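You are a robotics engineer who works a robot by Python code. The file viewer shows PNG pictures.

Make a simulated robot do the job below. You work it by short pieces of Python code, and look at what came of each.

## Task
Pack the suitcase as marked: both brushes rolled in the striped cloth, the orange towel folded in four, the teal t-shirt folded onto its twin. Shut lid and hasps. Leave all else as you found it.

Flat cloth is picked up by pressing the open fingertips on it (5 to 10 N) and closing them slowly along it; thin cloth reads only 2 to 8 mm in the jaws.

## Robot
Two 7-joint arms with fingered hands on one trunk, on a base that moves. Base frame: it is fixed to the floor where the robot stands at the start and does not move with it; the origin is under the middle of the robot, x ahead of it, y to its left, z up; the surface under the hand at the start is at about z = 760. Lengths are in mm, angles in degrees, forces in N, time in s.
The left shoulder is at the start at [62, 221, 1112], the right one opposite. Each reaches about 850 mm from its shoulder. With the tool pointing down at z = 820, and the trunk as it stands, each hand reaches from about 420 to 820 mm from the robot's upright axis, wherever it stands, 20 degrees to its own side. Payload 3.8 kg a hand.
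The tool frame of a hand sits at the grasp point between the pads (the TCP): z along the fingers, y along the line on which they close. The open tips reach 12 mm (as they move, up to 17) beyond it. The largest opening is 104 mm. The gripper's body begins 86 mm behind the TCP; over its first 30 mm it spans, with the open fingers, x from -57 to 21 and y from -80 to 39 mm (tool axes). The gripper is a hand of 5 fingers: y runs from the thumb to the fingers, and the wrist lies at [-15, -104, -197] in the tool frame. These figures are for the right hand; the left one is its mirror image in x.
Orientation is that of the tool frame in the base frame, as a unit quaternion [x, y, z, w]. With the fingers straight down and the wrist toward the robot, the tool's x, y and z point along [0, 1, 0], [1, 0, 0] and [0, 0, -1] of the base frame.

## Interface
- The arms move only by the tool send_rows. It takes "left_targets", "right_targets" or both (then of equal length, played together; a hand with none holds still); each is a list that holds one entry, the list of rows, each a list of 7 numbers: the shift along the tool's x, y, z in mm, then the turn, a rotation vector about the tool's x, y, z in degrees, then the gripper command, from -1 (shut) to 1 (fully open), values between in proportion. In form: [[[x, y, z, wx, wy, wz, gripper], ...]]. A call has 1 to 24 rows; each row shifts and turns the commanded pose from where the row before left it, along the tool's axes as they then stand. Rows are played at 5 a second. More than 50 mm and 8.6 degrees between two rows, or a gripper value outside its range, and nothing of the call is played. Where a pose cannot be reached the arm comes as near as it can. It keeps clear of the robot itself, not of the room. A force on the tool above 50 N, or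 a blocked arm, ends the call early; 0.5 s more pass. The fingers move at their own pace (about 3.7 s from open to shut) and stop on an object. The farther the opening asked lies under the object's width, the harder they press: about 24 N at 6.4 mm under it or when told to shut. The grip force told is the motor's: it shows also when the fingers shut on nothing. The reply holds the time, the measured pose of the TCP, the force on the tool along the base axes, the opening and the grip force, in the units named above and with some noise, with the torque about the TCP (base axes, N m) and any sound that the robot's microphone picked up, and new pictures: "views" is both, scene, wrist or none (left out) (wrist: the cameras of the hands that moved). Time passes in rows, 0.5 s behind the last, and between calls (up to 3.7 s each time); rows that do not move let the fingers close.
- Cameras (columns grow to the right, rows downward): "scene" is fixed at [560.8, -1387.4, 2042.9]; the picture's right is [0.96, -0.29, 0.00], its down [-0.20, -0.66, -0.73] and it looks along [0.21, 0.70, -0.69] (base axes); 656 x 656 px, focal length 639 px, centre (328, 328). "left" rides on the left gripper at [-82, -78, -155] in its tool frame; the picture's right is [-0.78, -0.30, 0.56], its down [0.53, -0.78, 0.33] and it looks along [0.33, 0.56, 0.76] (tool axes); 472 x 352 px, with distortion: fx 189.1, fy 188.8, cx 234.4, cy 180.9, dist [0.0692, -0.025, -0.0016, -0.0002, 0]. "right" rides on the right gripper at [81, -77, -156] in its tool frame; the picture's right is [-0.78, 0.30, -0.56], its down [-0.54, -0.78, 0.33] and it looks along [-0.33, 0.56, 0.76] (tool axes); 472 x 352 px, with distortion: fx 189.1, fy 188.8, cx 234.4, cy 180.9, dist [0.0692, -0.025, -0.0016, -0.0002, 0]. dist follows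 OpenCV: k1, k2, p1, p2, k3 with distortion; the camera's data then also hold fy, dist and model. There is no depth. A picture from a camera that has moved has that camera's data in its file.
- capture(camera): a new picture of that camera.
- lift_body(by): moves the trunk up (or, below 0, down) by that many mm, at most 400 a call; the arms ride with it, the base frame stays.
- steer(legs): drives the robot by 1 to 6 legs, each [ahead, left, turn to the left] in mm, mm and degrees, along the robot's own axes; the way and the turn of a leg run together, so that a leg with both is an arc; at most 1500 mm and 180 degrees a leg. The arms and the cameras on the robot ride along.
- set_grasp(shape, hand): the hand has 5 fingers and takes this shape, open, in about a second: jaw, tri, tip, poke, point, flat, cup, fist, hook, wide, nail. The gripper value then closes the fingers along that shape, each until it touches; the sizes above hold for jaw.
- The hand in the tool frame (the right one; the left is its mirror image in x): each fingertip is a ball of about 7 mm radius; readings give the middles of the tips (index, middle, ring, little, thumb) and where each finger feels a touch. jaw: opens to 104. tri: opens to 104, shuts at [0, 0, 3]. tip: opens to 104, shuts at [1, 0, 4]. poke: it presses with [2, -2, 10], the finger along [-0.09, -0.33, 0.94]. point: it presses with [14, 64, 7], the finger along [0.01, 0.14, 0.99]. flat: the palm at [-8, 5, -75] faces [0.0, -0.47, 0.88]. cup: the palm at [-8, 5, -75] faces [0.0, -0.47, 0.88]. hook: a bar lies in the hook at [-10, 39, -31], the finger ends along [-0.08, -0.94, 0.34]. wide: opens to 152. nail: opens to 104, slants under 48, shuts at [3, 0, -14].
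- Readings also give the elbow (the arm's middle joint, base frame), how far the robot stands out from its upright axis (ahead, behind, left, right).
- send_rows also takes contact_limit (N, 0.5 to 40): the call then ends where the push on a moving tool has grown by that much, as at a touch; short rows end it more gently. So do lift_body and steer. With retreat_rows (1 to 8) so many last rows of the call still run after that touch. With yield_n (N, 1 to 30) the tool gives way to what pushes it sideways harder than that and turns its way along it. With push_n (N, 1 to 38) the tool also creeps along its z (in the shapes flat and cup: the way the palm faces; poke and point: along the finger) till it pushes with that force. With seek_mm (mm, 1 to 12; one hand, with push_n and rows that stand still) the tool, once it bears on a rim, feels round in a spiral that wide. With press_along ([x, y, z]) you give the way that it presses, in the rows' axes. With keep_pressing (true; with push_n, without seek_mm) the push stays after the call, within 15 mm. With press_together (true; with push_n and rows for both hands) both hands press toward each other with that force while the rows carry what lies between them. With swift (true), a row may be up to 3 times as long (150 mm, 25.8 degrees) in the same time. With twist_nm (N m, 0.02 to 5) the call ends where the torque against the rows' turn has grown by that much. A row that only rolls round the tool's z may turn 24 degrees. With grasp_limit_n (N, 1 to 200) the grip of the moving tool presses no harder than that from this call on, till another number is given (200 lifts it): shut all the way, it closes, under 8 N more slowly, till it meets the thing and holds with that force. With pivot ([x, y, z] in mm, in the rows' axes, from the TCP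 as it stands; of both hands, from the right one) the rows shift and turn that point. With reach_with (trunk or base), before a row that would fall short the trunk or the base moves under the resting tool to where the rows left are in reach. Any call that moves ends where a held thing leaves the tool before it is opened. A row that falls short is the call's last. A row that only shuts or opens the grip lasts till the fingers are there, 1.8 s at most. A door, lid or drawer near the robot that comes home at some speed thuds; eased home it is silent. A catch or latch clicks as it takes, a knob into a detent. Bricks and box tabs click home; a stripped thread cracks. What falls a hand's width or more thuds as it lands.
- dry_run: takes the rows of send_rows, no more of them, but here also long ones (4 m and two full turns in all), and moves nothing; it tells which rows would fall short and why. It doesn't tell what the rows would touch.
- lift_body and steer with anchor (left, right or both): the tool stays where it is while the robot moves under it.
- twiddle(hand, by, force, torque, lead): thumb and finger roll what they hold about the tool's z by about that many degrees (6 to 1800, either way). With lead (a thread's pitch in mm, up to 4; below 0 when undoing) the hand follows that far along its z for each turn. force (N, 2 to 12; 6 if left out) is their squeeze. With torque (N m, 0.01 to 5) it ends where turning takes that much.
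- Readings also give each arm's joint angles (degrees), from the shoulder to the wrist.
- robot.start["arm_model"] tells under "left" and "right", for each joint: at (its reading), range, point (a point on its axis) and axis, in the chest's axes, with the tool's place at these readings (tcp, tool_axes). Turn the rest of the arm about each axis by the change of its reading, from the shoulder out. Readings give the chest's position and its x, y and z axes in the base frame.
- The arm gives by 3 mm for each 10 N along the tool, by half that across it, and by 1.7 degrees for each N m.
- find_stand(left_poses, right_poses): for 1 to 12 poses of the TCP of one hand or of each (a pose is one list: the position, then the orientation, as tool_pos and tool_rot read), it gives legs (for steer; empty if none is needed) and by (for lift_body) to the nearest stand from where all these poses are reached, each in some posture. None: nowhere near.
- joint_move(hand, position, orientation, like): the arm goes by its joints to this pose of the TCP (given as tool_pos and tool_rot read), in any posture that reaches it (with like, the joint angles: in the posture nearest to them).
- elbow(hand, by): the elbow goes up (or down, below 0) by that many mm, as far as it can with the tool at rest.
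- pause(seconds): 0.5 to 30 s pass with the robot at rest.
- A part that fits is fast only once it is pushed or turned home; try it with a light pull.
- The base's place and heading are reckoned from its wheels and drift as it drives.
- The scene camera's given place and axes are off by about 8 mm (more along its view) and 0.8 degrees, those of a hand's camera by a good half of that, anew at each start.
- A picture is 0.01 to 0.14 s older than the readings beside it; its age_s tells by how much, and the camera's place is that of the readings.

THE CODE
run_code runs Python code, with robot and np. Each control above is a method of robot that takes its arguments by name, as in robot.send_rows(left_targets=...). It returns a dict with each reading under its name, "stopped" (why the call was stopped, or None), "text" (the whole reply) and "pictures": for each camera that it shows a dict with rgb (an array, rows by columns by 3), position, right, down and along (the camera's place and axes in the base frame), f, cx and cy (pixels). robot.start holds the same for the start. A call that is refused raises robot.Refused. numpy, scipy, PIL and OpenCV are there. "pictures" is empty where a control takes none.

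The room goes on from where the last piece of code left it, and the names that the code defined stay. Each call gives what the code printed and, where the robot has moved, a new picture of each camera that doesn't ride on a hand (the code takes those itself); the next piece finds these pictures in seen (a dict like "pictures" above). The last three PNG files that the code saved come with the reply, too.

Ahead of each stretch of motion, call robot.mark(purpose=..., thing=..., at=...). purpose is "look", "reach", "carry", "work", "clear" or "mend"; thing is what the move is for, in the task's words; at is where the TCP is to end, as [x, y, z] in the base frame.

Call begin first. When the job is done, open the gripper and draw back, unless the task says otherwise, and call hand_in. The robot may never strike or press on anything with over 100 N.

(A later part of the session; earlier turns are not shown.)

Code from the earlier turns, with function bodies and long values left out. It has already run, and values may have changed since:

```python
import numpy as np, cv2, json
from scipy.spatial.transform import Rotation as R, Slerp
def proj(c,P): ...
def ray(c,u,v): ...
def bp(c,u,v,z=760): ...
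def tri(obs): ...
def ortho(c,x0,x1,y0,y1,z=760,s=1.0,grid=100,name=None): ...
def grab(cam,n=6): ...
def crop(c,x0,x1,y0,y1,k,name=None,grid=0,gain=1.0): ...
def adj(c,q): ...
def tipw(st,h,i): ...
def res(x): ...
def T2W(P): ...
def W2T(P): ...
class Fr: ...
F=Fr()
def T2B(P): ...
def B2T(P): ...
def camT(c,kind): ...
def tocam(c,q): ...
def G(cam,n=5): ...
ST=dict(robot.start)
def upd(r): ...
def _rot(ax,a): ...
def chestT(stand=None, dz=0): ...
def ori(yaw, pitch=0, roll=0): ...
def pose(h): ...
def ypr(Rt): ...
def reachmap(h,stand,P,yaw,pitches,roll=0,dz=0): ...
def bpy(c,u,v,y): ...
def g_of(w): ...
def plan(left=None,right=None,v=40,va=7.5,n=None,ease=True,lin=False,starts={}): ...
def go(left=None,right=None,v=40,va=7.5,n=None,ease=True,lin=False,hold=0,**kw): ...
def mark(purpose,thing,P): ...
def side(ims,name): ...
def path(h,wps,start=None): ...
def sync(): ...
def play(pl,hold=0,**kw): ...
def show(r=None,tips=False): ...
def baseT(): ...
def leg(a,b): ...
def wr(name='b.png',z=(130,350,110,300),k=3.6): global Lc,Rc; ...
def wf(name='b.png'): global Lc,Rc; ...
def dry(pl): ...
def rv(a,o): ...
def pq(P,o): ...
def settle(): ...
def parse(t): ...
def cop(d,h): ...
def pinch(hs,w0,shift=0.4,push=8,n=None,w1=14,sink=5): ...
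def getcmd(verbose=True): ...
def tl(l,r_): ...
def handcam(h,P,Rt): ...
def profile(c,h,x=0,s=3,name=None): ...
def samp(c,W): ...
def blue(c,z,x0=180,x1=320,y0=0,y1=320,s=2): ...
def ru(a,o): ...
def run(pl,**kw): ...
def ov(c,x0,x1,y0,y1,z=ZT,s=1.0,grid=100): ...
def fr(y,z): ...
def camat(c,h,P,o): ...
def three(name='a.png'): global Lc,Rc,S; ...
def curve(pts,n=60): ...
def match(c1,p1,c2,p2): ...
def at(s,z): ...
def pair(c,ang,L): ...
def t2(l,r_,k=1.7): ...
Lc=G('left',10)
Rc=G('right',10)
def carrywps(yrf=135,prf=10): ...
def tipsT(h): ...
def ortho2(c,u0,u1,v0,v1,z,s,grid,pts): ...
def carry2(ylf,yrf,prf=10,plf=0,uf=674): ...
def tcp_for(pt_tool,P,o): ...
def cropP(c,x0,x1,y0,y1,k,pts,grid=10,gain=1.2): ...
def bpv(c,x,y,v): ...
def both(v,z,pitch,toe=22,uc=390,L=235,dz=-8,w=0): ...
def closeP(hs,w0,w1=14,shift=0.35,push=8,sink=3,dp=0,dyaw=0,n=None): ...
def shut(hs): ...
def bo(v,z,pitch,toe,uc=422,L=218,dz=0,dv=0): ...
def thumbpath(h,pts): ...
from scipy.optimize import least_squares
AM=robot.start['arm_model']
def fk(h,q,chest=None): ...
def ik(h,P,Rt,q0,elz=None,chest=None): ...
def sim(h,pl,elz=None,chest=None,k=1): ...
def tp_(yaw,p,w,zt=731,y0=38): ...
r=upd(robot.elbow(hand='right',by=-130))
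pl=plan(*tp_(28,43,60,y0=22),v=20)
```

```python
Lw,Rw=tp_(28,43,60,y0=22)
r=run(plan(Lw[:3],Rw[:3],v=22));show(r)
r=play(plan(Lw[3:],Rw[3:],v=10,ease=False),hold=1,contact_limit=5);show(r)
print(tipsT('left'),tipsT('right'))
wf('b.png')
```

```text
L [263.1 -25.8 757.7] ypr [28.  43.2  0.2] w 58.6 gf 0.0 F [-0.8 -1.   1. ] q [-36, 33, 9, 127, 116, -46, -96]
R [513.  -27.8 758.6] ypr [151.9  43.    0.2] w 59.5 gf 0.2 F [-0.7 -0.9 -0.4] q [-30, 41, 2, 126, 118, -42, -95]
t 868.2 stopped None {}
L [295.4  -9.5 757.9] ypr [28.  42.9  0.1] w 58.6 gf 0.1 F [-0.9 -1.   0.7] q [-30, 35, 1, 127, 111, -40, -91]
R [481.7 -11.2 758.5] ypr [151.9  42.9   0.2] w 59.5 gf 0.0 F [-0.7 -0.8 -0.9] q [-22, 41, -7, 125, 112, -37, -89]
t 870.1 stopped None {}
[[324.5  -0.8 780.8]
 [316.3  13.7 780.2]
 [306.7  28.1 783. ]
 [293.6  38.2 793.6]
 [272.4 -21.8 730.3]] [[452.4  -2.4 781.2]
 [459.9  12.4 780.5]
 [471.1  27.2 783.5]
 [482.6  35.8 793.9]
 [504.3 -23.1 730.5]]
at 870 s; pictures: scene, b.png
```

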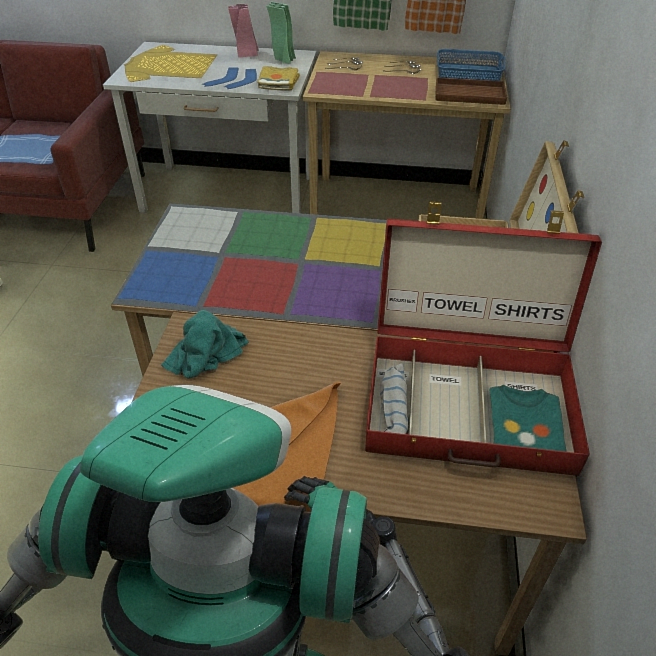

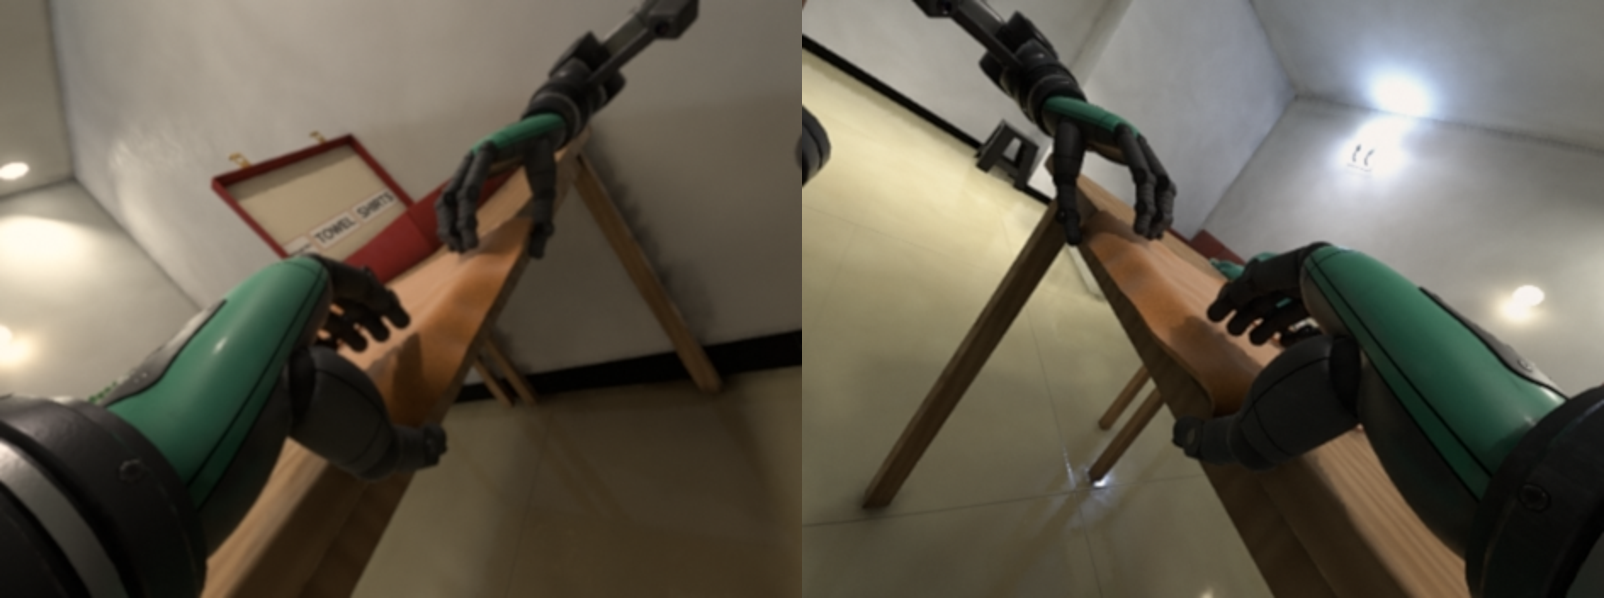

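```python
import inspect
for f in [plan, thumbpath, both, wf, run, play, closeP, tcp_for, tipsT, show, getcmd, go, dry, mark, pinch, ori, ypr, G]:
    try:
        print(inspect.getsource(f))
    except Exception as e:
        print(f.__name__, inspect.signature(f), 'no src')
wf('w0')
```

```text
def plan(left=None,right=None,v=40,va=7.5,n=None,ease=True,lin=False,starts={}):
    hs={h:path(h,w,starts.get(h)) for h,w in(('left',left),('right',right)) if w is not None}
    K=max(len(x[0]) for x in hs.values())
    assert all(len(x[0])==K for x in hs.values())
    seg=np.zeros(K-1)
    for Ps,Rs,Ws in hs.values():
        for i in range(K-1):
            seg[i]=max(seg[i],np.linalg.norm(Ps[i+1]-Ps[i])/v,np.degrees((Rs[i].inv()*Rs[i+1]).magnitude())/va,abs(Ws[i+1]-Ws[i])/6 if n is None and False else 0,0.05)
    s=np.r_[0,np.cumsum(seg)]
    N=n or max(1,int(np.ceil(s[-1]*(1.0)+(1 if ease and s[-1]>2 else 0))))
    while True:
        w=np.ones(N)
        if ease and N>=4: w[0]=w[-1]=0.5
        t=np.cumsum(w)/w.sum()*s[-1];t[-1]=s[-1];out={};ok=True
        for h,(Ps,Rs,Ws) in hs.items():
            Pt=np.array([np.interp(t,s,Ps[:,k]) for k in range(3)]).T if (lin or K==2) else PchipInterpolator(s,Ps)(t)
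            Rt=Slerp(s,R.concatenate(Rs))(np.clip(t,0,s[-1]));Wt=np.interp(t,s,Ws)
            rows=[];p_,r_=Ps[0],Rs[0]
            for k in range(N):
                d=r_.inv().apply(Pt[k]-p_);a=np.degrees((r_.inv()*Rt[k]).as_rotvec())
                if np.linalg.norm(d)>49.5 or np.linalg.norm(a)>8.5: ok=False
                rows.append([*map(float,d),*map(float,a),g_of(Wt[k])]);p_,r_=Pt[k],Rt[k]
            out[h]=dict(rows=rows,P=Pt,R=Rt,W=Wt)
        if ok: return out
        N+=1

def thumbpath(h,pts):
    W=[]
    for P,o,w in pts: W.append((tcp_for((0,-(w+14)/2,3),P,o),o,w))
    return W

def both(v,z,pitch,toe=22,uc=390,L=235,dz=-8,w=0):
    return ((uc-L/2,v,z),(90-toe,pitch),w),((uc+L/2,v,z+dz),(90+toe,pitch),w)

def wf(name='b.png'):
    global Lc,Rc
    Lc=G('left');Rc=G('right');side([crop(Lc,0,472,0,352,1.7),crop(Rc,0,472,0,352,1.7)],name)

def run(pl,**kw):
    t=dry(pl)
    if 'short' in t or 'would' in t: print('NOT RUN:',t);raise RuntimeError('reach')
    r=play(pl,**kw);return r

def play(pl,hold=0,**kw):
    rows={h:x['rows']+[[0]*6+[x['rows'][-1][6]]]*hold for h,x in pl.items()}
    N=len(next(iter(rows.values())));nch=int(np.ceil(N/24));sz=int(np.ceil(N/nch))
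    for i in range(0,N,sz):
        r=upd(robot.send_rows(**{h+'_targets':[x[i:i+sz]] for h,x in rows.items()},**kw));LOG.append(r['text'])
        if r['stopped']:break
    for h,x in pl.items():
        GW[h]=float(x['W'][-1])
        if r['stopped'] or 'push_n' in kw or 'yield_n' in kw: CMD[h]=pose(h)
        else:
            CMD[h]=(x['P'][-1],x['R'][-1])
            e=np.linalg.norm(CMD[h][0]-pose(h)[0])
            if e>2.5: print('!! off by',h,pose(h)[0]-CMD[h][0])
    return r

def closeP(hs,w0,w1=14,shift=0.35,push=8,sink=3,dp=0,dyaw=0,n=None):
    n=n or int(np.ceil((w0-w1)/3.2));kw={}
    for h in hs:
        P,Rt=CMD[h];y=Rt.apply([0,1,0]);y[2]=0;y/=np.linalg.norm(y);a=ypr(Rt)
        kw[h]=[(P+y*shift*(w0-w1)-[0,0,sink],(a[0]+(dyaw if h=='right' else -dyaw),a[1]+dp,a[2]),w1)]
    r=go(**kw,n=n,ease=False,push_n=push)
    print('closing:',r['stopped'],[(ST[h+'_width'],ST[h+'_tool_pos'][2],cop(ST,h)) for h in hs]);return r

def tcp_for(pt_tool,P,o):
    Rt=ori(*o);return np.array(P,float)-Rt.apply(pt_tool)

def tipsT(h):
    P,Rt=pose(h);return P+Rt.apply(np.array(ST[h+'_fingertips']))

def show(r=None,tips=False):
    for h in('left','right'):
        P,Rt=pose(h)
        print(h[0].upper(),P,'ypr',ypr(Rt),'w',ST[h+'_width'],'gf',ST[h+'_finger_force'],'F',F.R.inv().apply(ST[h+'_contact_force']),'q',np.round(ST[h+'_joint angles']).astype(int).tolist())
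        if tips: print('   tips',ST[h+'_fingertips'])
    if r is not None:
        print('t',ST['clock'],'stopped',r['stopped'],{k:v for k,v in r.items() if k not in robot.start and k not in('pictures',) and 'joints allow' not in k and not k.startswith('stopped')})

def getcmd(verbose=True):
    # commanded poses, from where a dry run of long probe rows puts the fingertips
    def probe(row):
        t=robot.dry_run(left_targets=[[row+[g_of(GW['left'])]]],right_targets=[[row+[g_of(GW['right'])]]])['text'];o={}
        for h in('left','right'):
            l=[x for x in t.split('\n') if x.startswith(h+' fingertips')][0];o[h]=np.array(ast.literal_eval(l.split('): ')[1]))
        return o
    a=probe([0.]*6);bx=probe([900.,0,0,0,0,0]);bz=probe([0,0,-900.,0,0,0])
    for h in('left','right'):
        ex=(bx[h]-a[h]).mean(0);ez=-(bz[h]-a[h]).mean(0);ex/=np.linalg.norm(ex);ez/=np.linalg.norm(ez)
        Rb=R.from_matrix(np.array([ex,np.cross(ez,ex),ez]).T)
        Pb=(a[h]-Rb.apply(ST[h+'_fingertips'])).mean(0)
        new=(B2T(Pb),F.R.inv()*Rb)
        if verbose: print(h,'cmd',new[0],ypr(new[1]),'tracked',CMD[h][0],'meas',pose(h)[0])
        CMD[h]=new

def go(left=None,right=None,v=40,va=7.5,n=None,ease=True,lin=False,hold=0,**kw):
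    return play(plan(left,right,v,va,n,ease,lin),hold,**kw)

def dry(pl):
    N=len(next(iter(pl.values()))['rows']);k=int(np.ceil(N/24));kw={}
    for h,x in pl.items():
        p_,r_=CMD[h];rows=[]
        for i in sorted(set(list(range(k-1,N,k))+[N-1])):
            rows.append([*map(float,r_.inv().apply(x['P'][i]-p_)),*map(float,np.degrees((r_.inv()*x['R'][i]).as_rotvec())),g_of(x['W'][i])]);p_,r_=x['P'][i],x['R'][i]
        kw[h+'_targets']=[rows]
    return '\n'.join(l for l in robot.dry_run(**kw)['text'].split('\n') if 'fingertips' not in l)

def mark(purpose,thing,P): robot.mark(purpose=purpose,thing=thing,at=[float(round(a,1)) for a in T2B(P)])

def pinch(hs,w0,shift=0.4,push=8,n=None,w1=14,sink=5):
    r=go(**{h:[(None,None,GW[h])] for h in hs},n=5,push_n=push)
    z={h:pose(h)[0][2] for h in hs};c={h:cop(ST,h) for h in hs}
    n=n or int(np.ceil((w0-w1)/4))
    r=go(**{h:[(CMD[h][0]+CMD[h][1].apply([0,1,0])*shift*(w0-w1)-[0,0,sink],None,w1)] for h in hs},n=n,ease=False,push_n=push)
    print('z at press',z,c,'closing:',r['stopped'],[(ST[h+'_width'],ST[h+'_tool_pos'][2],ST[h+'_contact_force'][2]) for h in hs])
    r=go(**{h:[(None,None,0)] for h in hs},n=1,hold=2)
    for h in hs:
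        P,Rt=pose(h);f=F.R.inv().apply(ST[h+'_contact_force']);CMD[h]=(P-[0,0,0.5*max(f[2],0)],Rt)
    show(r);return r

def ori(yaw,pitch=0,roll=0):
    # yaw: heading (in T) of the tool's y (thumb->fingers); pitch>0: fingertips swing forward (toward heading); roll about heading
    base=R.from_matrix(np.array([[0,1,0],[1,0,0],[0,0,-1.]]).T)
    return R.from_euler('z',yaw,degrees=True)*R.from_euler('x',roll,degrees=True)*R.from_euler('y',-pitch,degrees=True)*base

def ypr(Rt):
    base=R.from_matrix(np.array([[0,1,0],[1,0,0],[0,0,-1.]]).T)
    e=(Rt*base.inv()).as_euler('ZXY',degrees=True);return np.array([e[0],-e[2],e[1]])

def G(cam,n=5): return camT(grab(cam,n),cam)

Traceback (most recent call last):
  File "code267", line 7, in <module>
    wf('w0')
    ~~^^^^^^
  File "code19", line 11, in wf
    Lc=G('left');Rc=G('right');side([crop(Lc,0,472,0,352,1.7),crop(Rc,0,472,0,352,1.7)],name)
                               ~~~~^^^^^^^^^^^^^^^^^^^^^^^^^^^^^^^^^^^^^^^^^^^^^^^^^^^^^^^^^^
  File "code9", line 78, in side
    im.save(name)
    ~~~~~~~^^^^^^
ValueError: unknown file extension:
at 870 s; pictures: none, as the robot has not moved
```

```python
wf('w0.png'); show(tips=False); print(tipsT('left'),tipsT('right'))
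S=G('scene'); crop(S,0,656,0,656,1.5).save('s0.png') if hasattr(crop(S,0,656,0,656,1.5),'save') else None
```

```text
L [295.4  -9.5 757.9] ypr [28.  42.9  0.1] w 58.6 gf 0.1 F [-0.9 -1.   0.7] q [-30, 35, 1, 127, 111, -40, -91]
R [481.7 -11.2 758.5] ypr [151.9  42.9   0.2] w 59.5 gf 0.0 F [-0.7 -0.8 -0.9] q [-22, 41, -7, 125, 112, -37, -89]
[[324.5  -0.8 780.8]
 [316.3  13.7 780.2]
 [306.7  28.1 783. ]
 [293.6  38.2 793.6]
 [272.4 -21.8 730.3]] [[452.4  -2.4 781.2]
 [459.9  12.4 780.5]
 [471.1  27.2 783.5]
 [482.6  35.8 793.9]
 [504.3 -23.1 730.5]]
at 870 s; pictures: w0.png, s0.png
```

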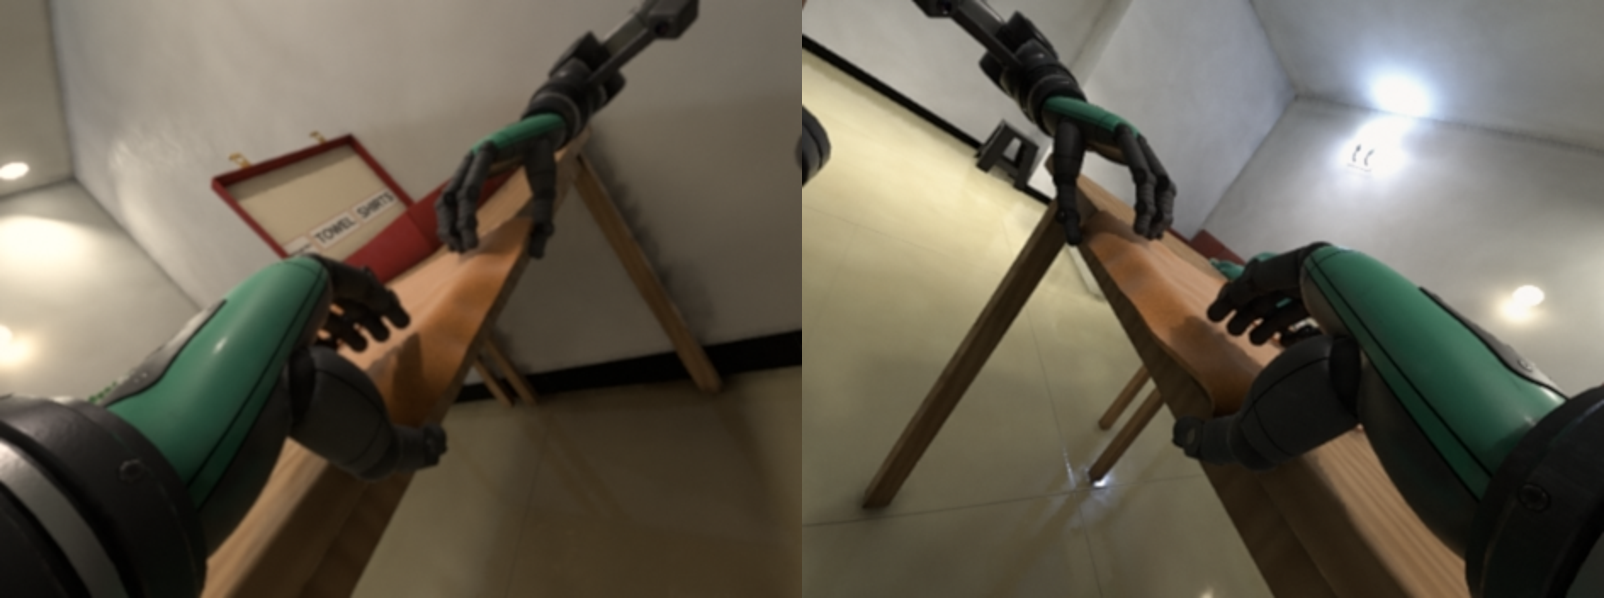

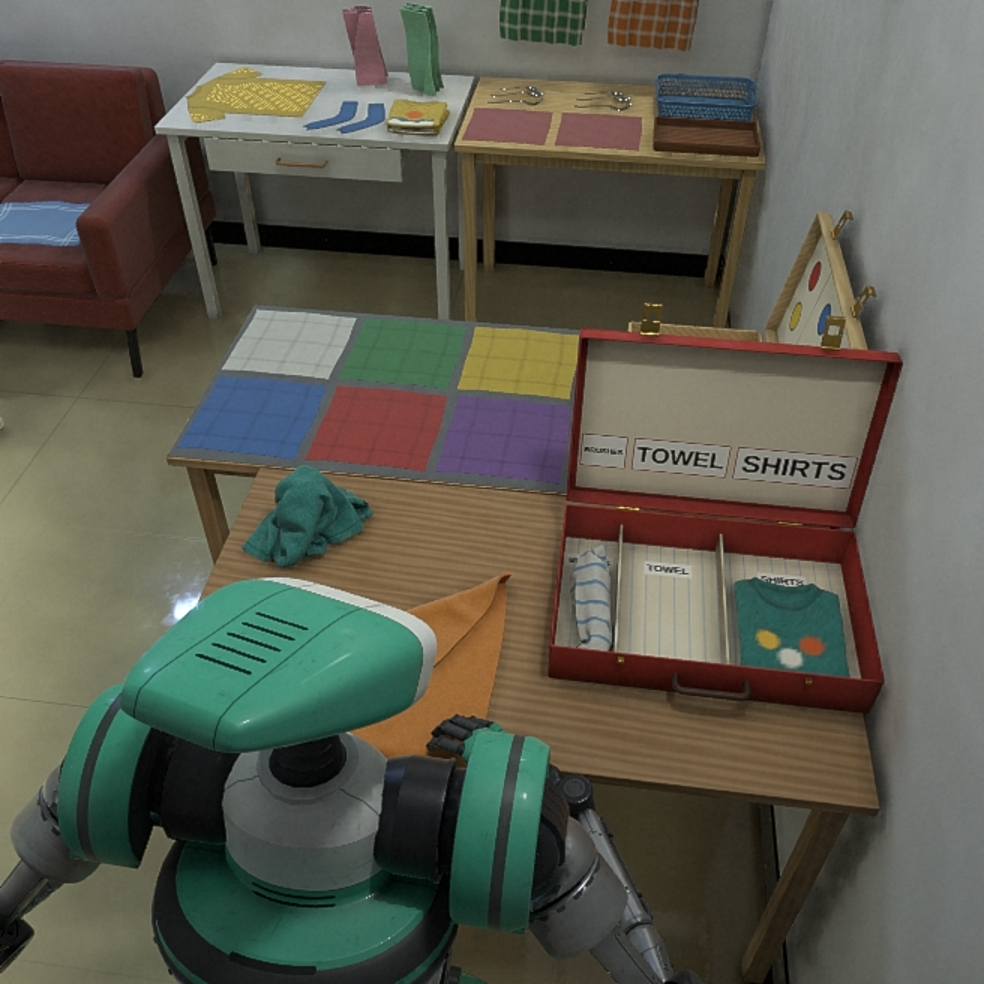

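```python
tl=tipsT('left');tr=tipsT('right')
side([cropP(Lc,200,340,120,290,5,[tl[4],tr[4]]),cropP(Rc,130,270,110,280,5,[tl[4],tr[4]])],'z.png')
```

```text
at 870 s; pictures: z.png
```

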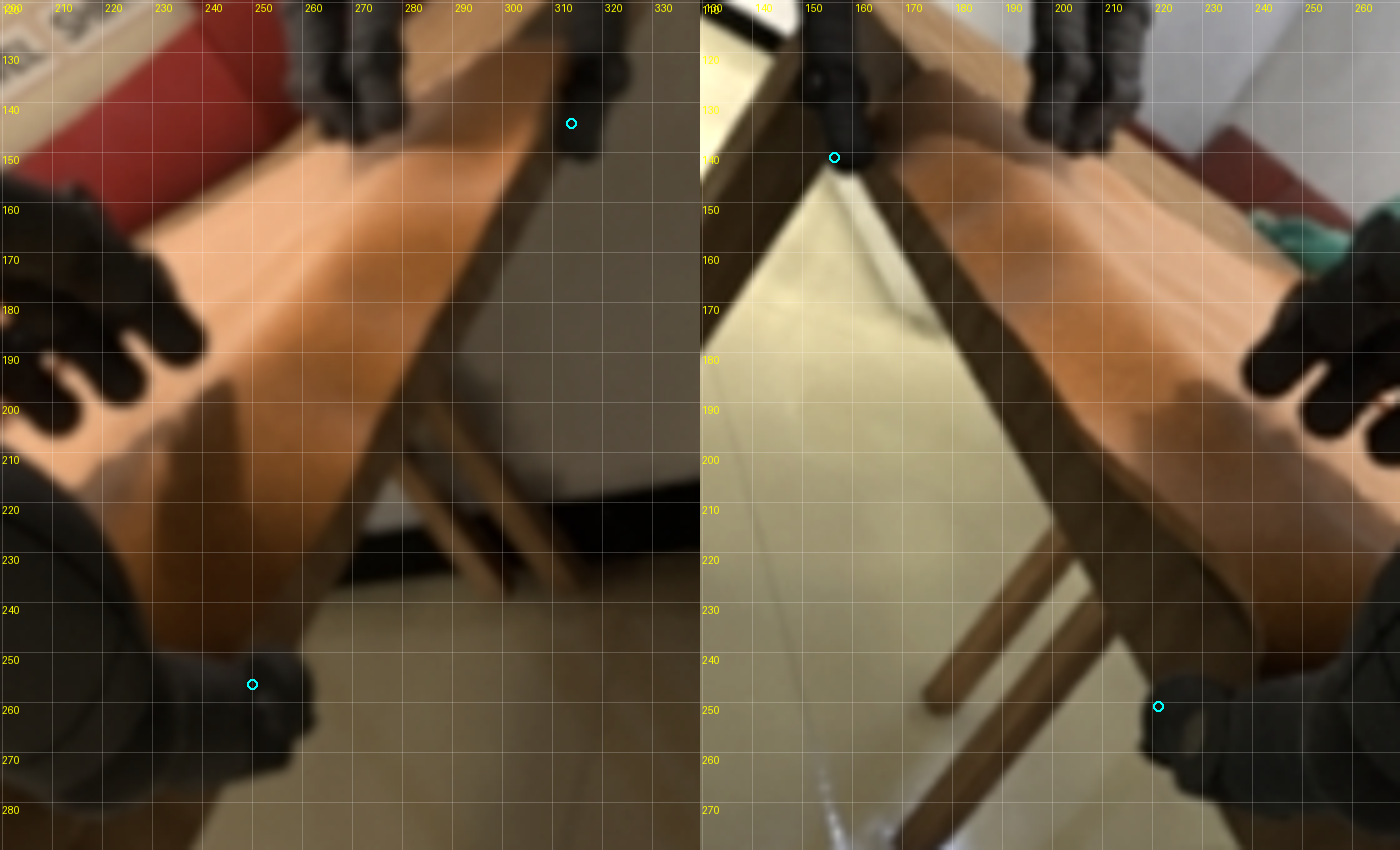

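```python
print(Lc['position'],Rc['position'])
for nm,c,pts in (('L',Lc,[(249,248),(256,237),(268,214),(280,192),(292,167),(305,146),(312,133)]),('R',Rc,[(241,242),(238,232),(225,217),(206,196),(186,170),(170,146),(164,138)])):
    for x,y in pts:
        if nm=='R': x,y=x+5.5*0,y+2.5*0
        print(nm,(x,y),[np.round(bpv(c,x,y,v)).tolist() for v in(-10,-20,-30)])
```

```text
[ 190.7 -157.3  820.7] [ 585.7 -158.9  817.1]
L (249, 248) [[285.0, -10.0, 728.0], [278.0, -20.0, 734.0], [272.0, -30.0, 741.0]]
L (256, 237) [[299.0, -10.0, 727.0], [292.0, -20.0, 734.0], [285.0, -30.0, 740.0]]
L (268, 214) [[333.0, -10.0, 729.0], [324.0, -20.0, 735.0], [314.0, -30.0, 741.0]]
L (280, 192) [[375.0, -10.0, 730.0], [362.0, -20.0, 736.0], [350.0, -30.0, 742.0]]
L (292, 167) [[432.0, -10.0, 735.0], [415.0, -20.0, 740.0], [399.0, -30.0, 746.0]]
L (305, 146) [[503.0, -10.0, 735.0], [482.0, -20.0, 741.0], [460.0, -30.0, 747.0]]
L (312, 133) [[555.0, -10.0, 737.0], [530.0, -20.0, 743.0], [506.0, -30.0, 748.0]]
R (241.0, 242.0) [[507.0, -10.0, 745.0], [512.0, -20.0, 750.0], [517.0, -30.0, 755.0]]
R (238.0, 232.0) [[498.0, -10.0, 748.0], [503.0, -20.0, 753.0], [509.0, -30.0, 757.0]]
R (225.0, 217.0) [[475.0, -10.0, 746.0], [482.0, -20.0, 751.0], [489.0, -30.0, 756.0]]
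R (206.0, 196.0) [[434.0, -10.0, 742.0], [444.0, -20.0, 747.0], [454.0, -30.0, 752.0]]
R (186.0, 170.0) [[371.0, -10.0, 739.0], [385.0, -20.0, 744.0], [400.0, -30.0, 750.0]]
R (170.0, 146.0) [[297.0, -10.0, 740.0], [316.0, -20.0, 745.0], [336.0, -30.0, 750.0]]
R (164.0, 138.0) [[264.0, -10.0, 739.0], [286.0, -20.0, 744.0], [307.0, -30.0, 750.0]]
at 870 s; pictures: none, as the robot has not moved
```

```python
sync() if False else None
getcmd()
oL=(28,43);oR=(152,43)
WL=thumbpath('left',[((276,-15,733),oL,58),((276,-15,758),oL,58)])
WR=thumbpath('right',[((501,-16,733),oR,59),((501,-16,758),oR,59)])
mark('reach','orange towel',WR[-1][0])
r=run(plan(left=WL,right=WR,n=6),contact_limit=6);show(r)
wf('w0.png')
tl=tipsT('left');tr=tipsT('right');print(tl[4],tr[4])
side([cropP(Lc,200,340,120,290,5,[tl[4],tr[4]]),cropP(Rc,130,270,110,280,5,[tl[4],tr[4]])],'z.png')
```

```text
left cmd [295.3  -8.9 758.1] [28. 43.  0.] tracked [295.1  -9.3 758.4] meas [295.4  -9.5 757.9]
right cmd [481.5 -11.3 758.7] [152.  43.  -0.] tracked [480.9 -11.3 758.4] meas [481.7 -11.2 758.5]
L [297.6  -3.6 785.1] ypr [28.  43.   0.2] w 58.3 gf 0.0 F [-0.9 -1.   0.6] q [-30, 38, 3, 131, 110, -38, -85]
R [479.6  -4.2 785. ] ypr [151.9  42.9   0.2] w 58.9 gf 0.1 F [-0.9 -1.2 -0.7] q [-21, 45, -6, 129, 112, -34, -84]
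t 872.1 stopped None {}
[275.1 -15.6 757.3] [501.5 -16.5 758. ]
at 872 s; pictures: scene, w0.png, z.png
```

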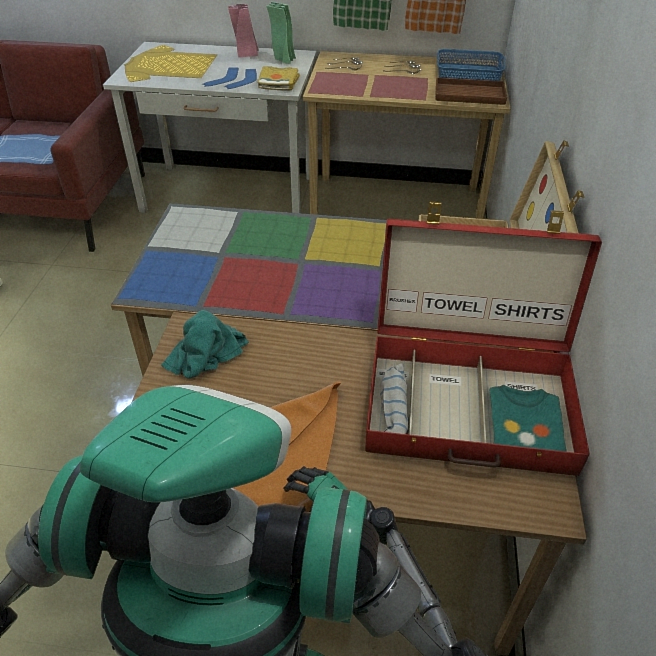

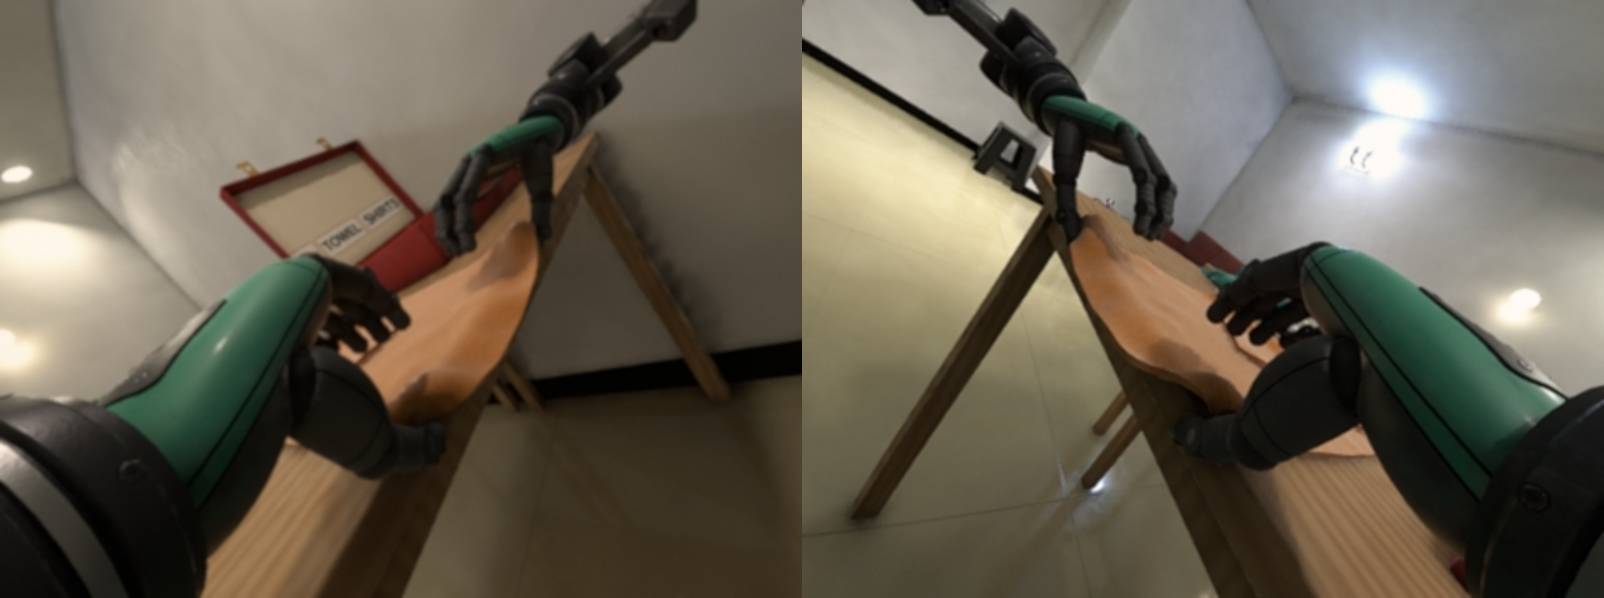

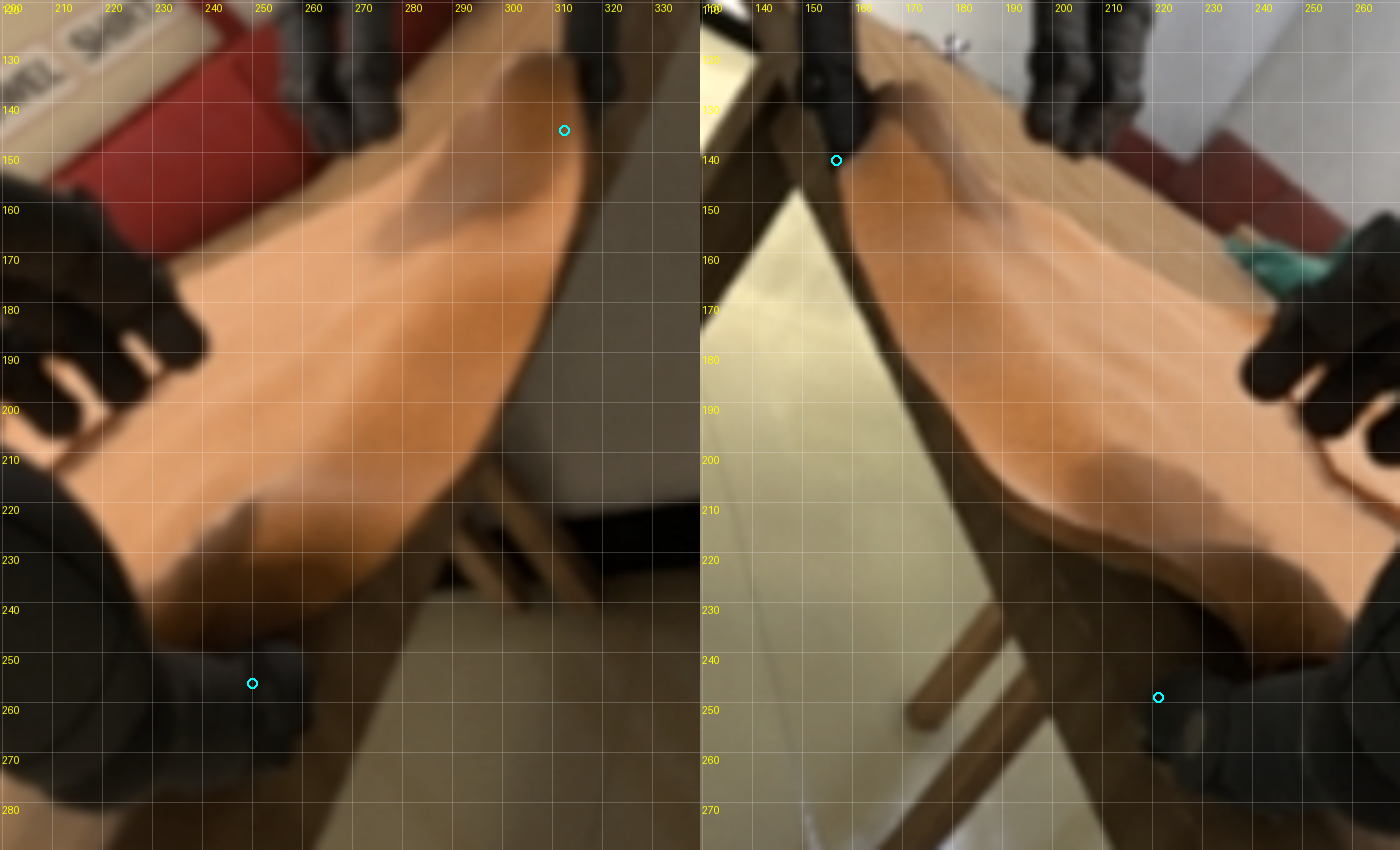

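```python
WL=thumbpath('left',[((277,-15,770),oL,46),((279,-14,779),oL,30)])
WR=thumbpath('right',[((500,-16,770),oR,46),((498,-15,779),oR,30)])
mark('reach','orange towel',WR[-1][0])
r=run(plan(left=WL,right=WR,n=7),hold=1);show(r)
wf('w0.png')
tl=tipsT('left');tr=tipsT('right');print(tl[4],tr[4])
side([cropP(Lc,200,340,120,290,5,[tl[4],tr[4]]),cropP(Rc,130,270,110,280,5,[tl[4],tr[4]])],'z.png')
```

```text
L [291.5  -7.7 796.4] ypr [28.  43.   0.2] w 28.8 gf 0.0 F [-0.7 -1.   0.9] q [-32, 38, 6, 133, 110, -38, -84]
R [485.6  -8.7 796.4] ypr [151.9  42.9   0.2] w 30.1 gf 0.1 F [-1.1 -1.  -0.8] q [-24, 46, -3, 131, 113, -34, -83]
t 874.2 stopped None {}
[278.8 -14.7 778.1] [498.1 -15.9 780.3]
at 874 s; pictures: scene, w0.png, z.png
```

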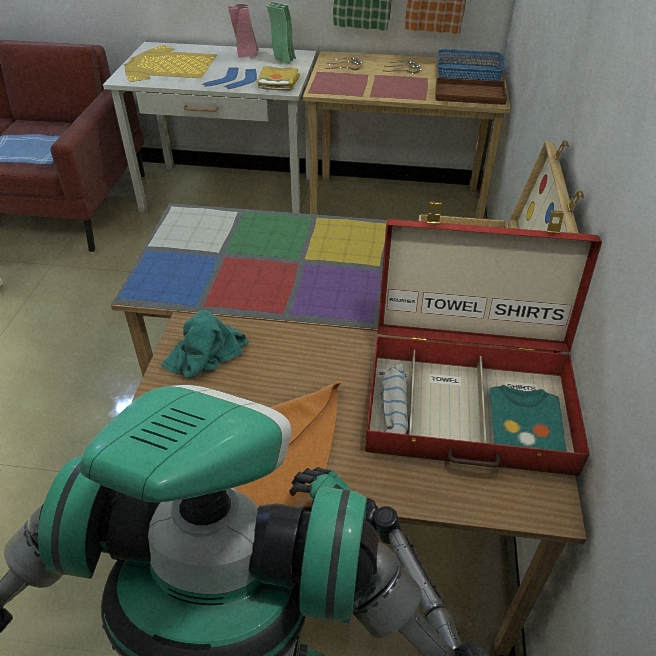

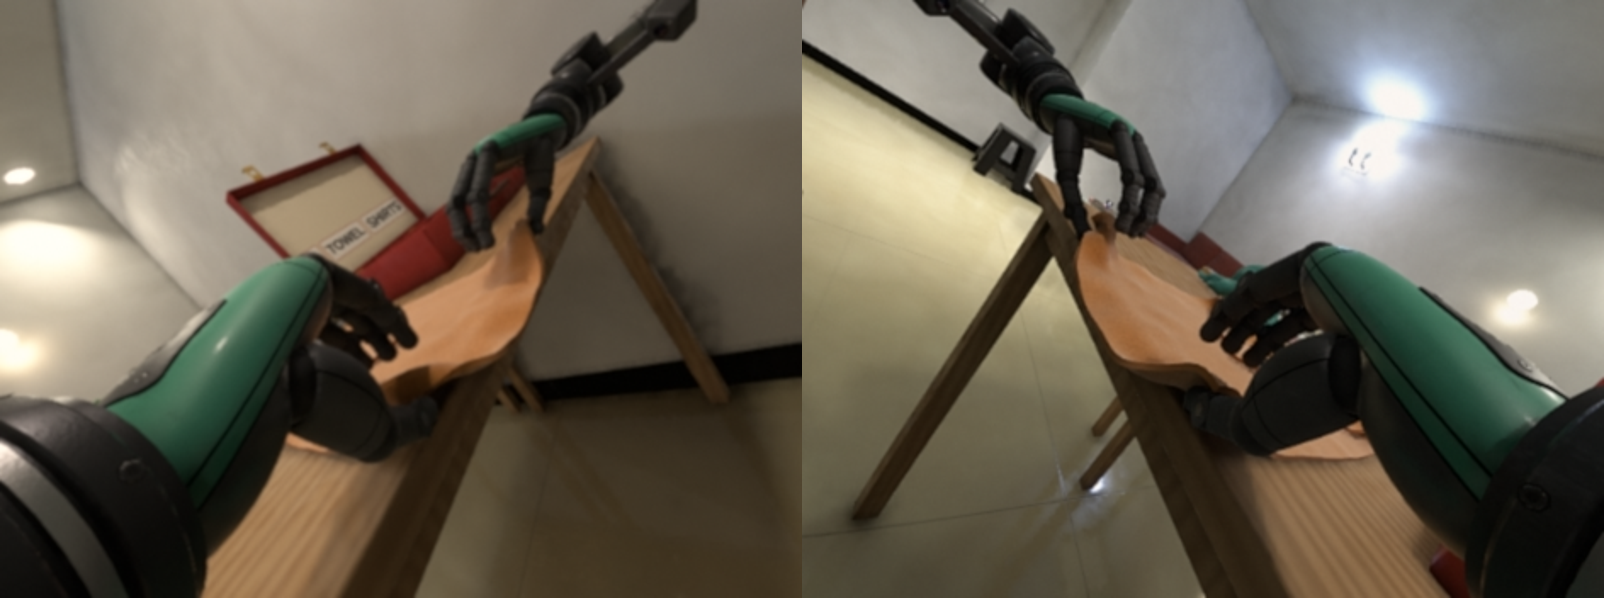

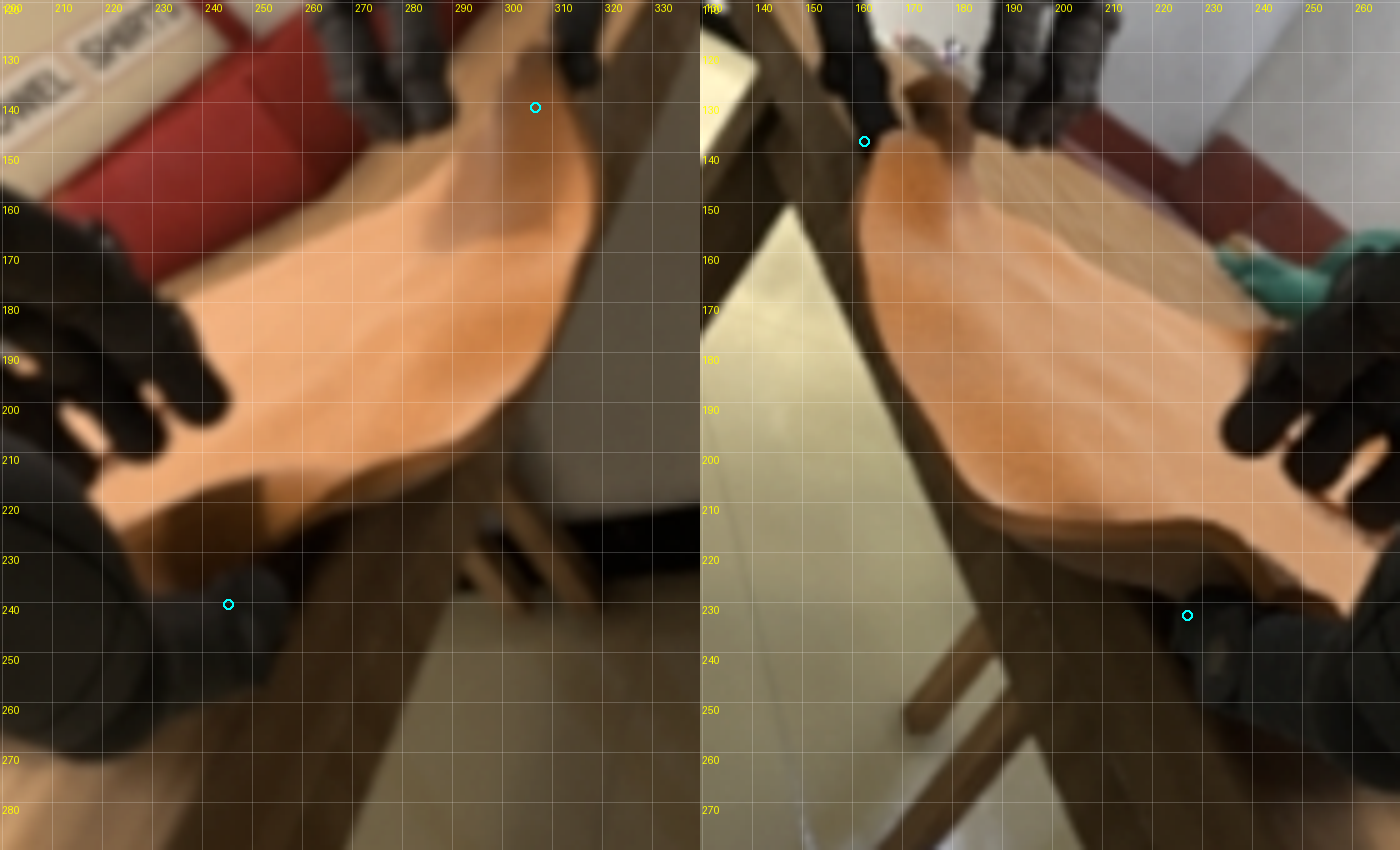

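```python
WL=thumbpath('left',[((281,-10,780),oL,16),((281,-9,781),oL,0)])
WR=thumbpath('right',[((497,-12,780),oR,16),((497,-11,781),oR,0)])
r=run(plan(left=WL,right=WR,n=6,ease=False),hold=3);show(r)
print({k:v for k,v in ST.items() if 'touch' in k})
wf('w0.png')
tl=tipsT('left');tr=tipsT('right');print(tl[4],tr[4])
side([cropP(Lc,200,340,120,290,5,[tl[4],tr[4]]),cropP(Rc,130,270,110,280,5,[tl[4],tr[4]])],'z.png')
```

```text
L [284.   -7.5 788.2] ypr [28.1 42.9  0.2] w 6.2 gf 23.8 F [-0.7 -1.1  0.9] q [-32, 37, 6, 131, 112, -40, -86]
R [494.3 -10.  787.7] ypr [151.9  42.9   0.2] w 0.0 gf 24.2 F [-0.9 -1.2 -0.6] q [-25, 45, -2, 130, 114, -36, -85]
t 876.5 stopped None {'left_mean force': [-1.04, -0.63, 0.95], 'right_mean force': [-1.2, -0.55, -0.64]}
{'left_touch': [None, None, None, None, [-5.0, -26.8, 12.6]], 'right_touch': [None, None, None, None, [3.7, -25.2, 12.5]]}
[281.3 -10.1 783.2] [495.8  -9.3 781.4]
at 877 s; pictures: scene, w0.png, z.png
```

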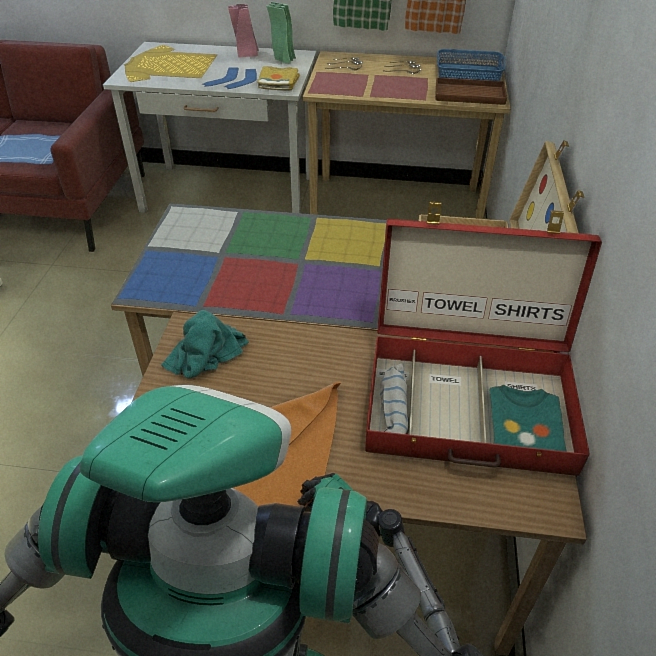

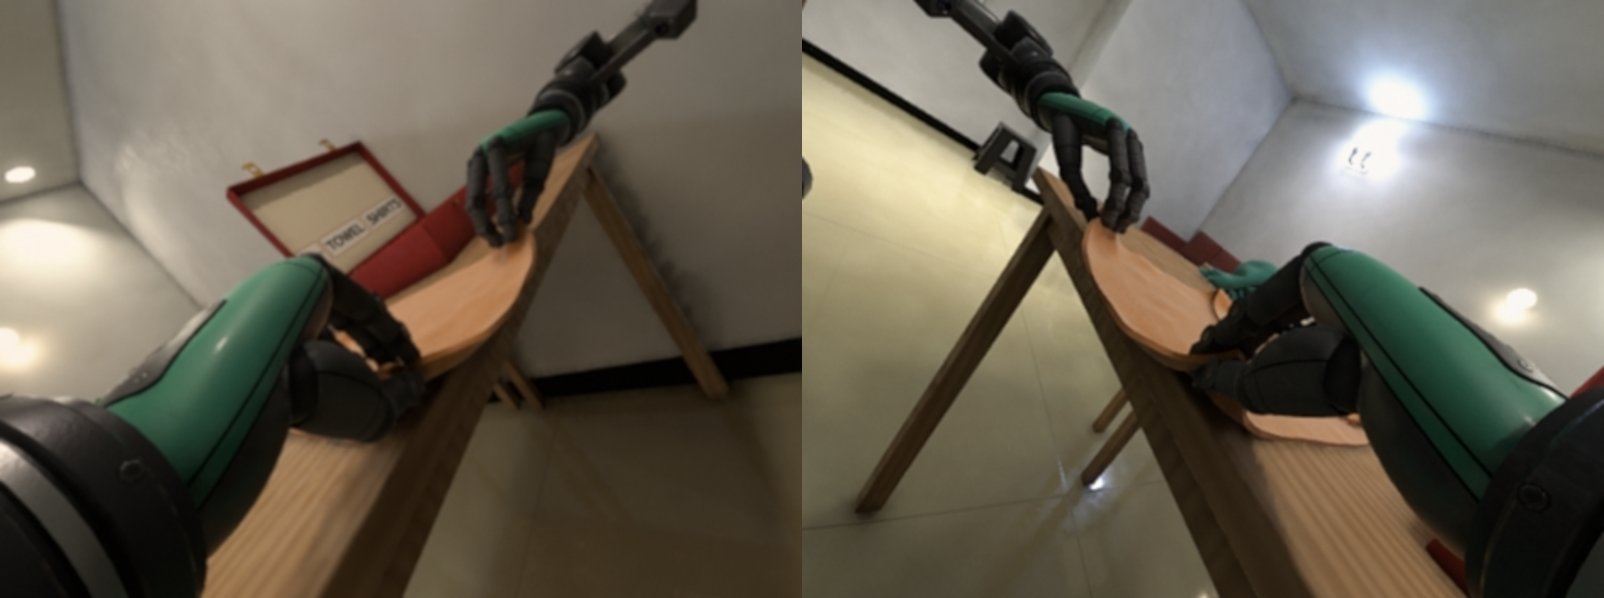

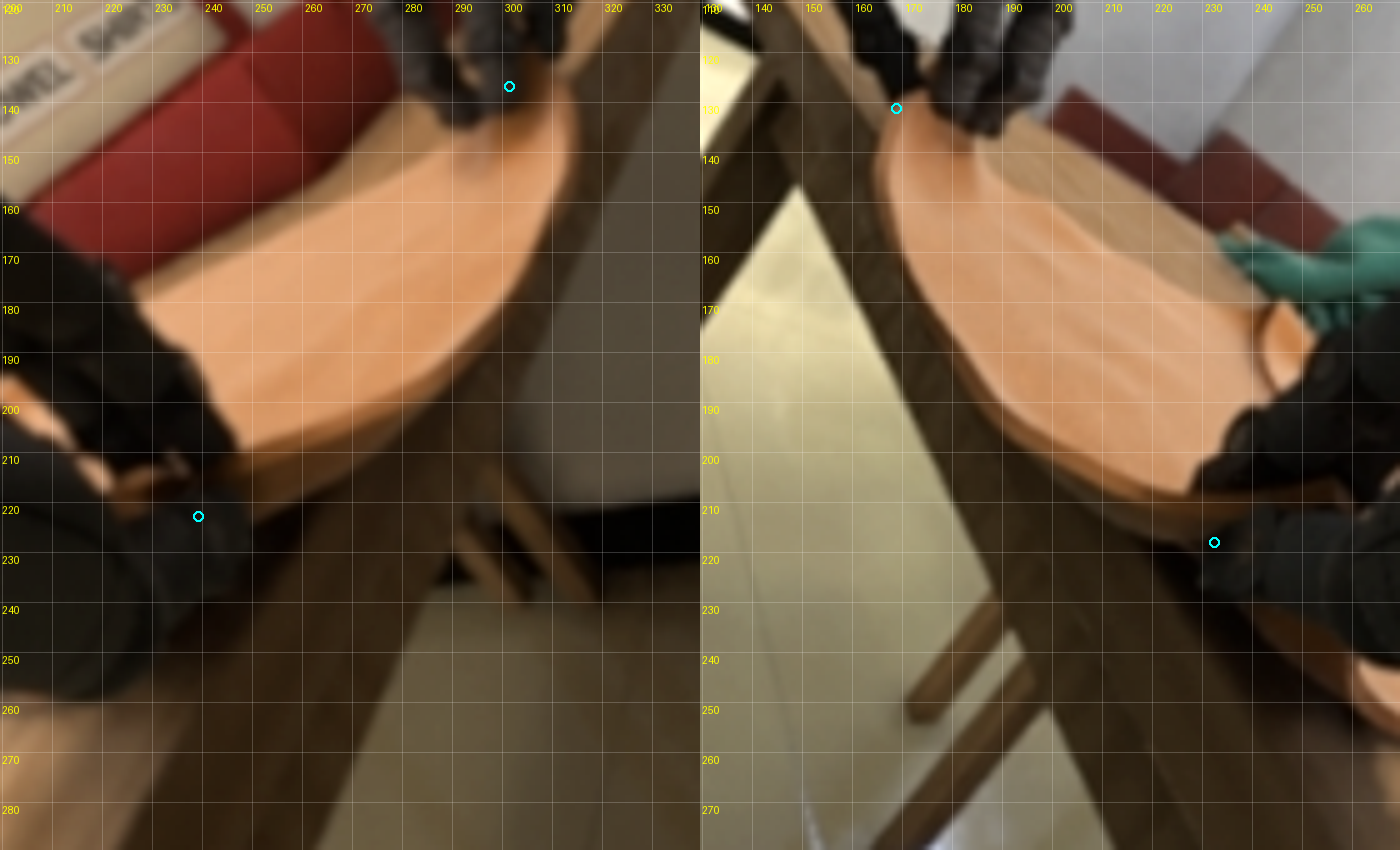

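```python
def B2(v,z,pitch,toe,L=215,uc=389,w=0,dz=0): return both(v,z,pitch,toe,uc,L,dz,w)
for toe,pit in ((62,45),(55,50),(45,50),(35,45)):
    W=[B2(10,860,44,60,213),B2(40,1000,pit,toe,217),B2(70,1235,pit,toe,220)]
    pl=plan(left=[a for a,b in W],right=[b for a,b in W],v=30)
    print(toe,pit,dry(pl))
```

```text
62 45 left hand would fall short: row 6, 7, 9 (row 6: joint 4 at its end (1 is at the shoulder); short by 19.0 mm and 0.0 degrees; another posture of the arm reaches the last pose; with reach_with the robot looks for a place from which the rows are in reach)
55 50 left hand would fall short: row 5, 6, 7, 8, 9, 10, 11, 12, 13 (row 5: joint 4 at its end (1 is at the shoulder); short by 9.0 mm and 1.0 degrees; another posture of the arm reaches the last pose; with reach_with the robot looks for a place from which the rows are in reach)
right hand would fall short: row 7, 8, 9 (row 7: joint 4 at its end (1 is at the shoulder); short by 20.0 mm and 1.0 degrees; another posture of the arm reaches the last pose; with reach_with the robot looks for a place from which the rows are in reach)
45 50 left hand would fall short: row 5, 6, 7, 8, 9, 10, 11, 12, 13, 14, 15, 16, 17 (row 5: joint 4 at its end (1 is at the shoulder); short by 24.0 mm and 3.0 degrees; another posture of the arm reaches the last pose; with reach_with the robot looks for a place from which the rows are in reach)
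right hand would fall short: row 6, 7, 8, 9, 10, 11, 12, 13, 14, 15 (row 6: joint 4 at its end (1 is at the shoulder); short by 29.0 mm and 3.0 degrees; another posture of the arm reaches the last pose; with reach_with the robot looks for a place from which the rows are in reach)
35 45 left hand would fall short: row 4, 5, 6, 7, 8, 9, 10, 11, 12, 13, 14, 15, 16, 17 (row 4: joint 4 at its end (1 is at the shoulder); short by 5.0 mm and 1.0 degrees; another posture of the arm reaches the last pose; with reach_with the robot looks for a place from which the rows are in reach)
right hand would fall short: row 5, 6, 7, 8, 9, 10, 11, 12, 13, 14, 15, 16, 17 (row 5: joint 4 at its end (1 is at the shoulder); short by 19.0 mm and 3.0 degrees; another posture of the arm reaches the last pose; with reach_with the robot looks for a place from which the rows are in reach)
at 877 s; pictures: scene
```

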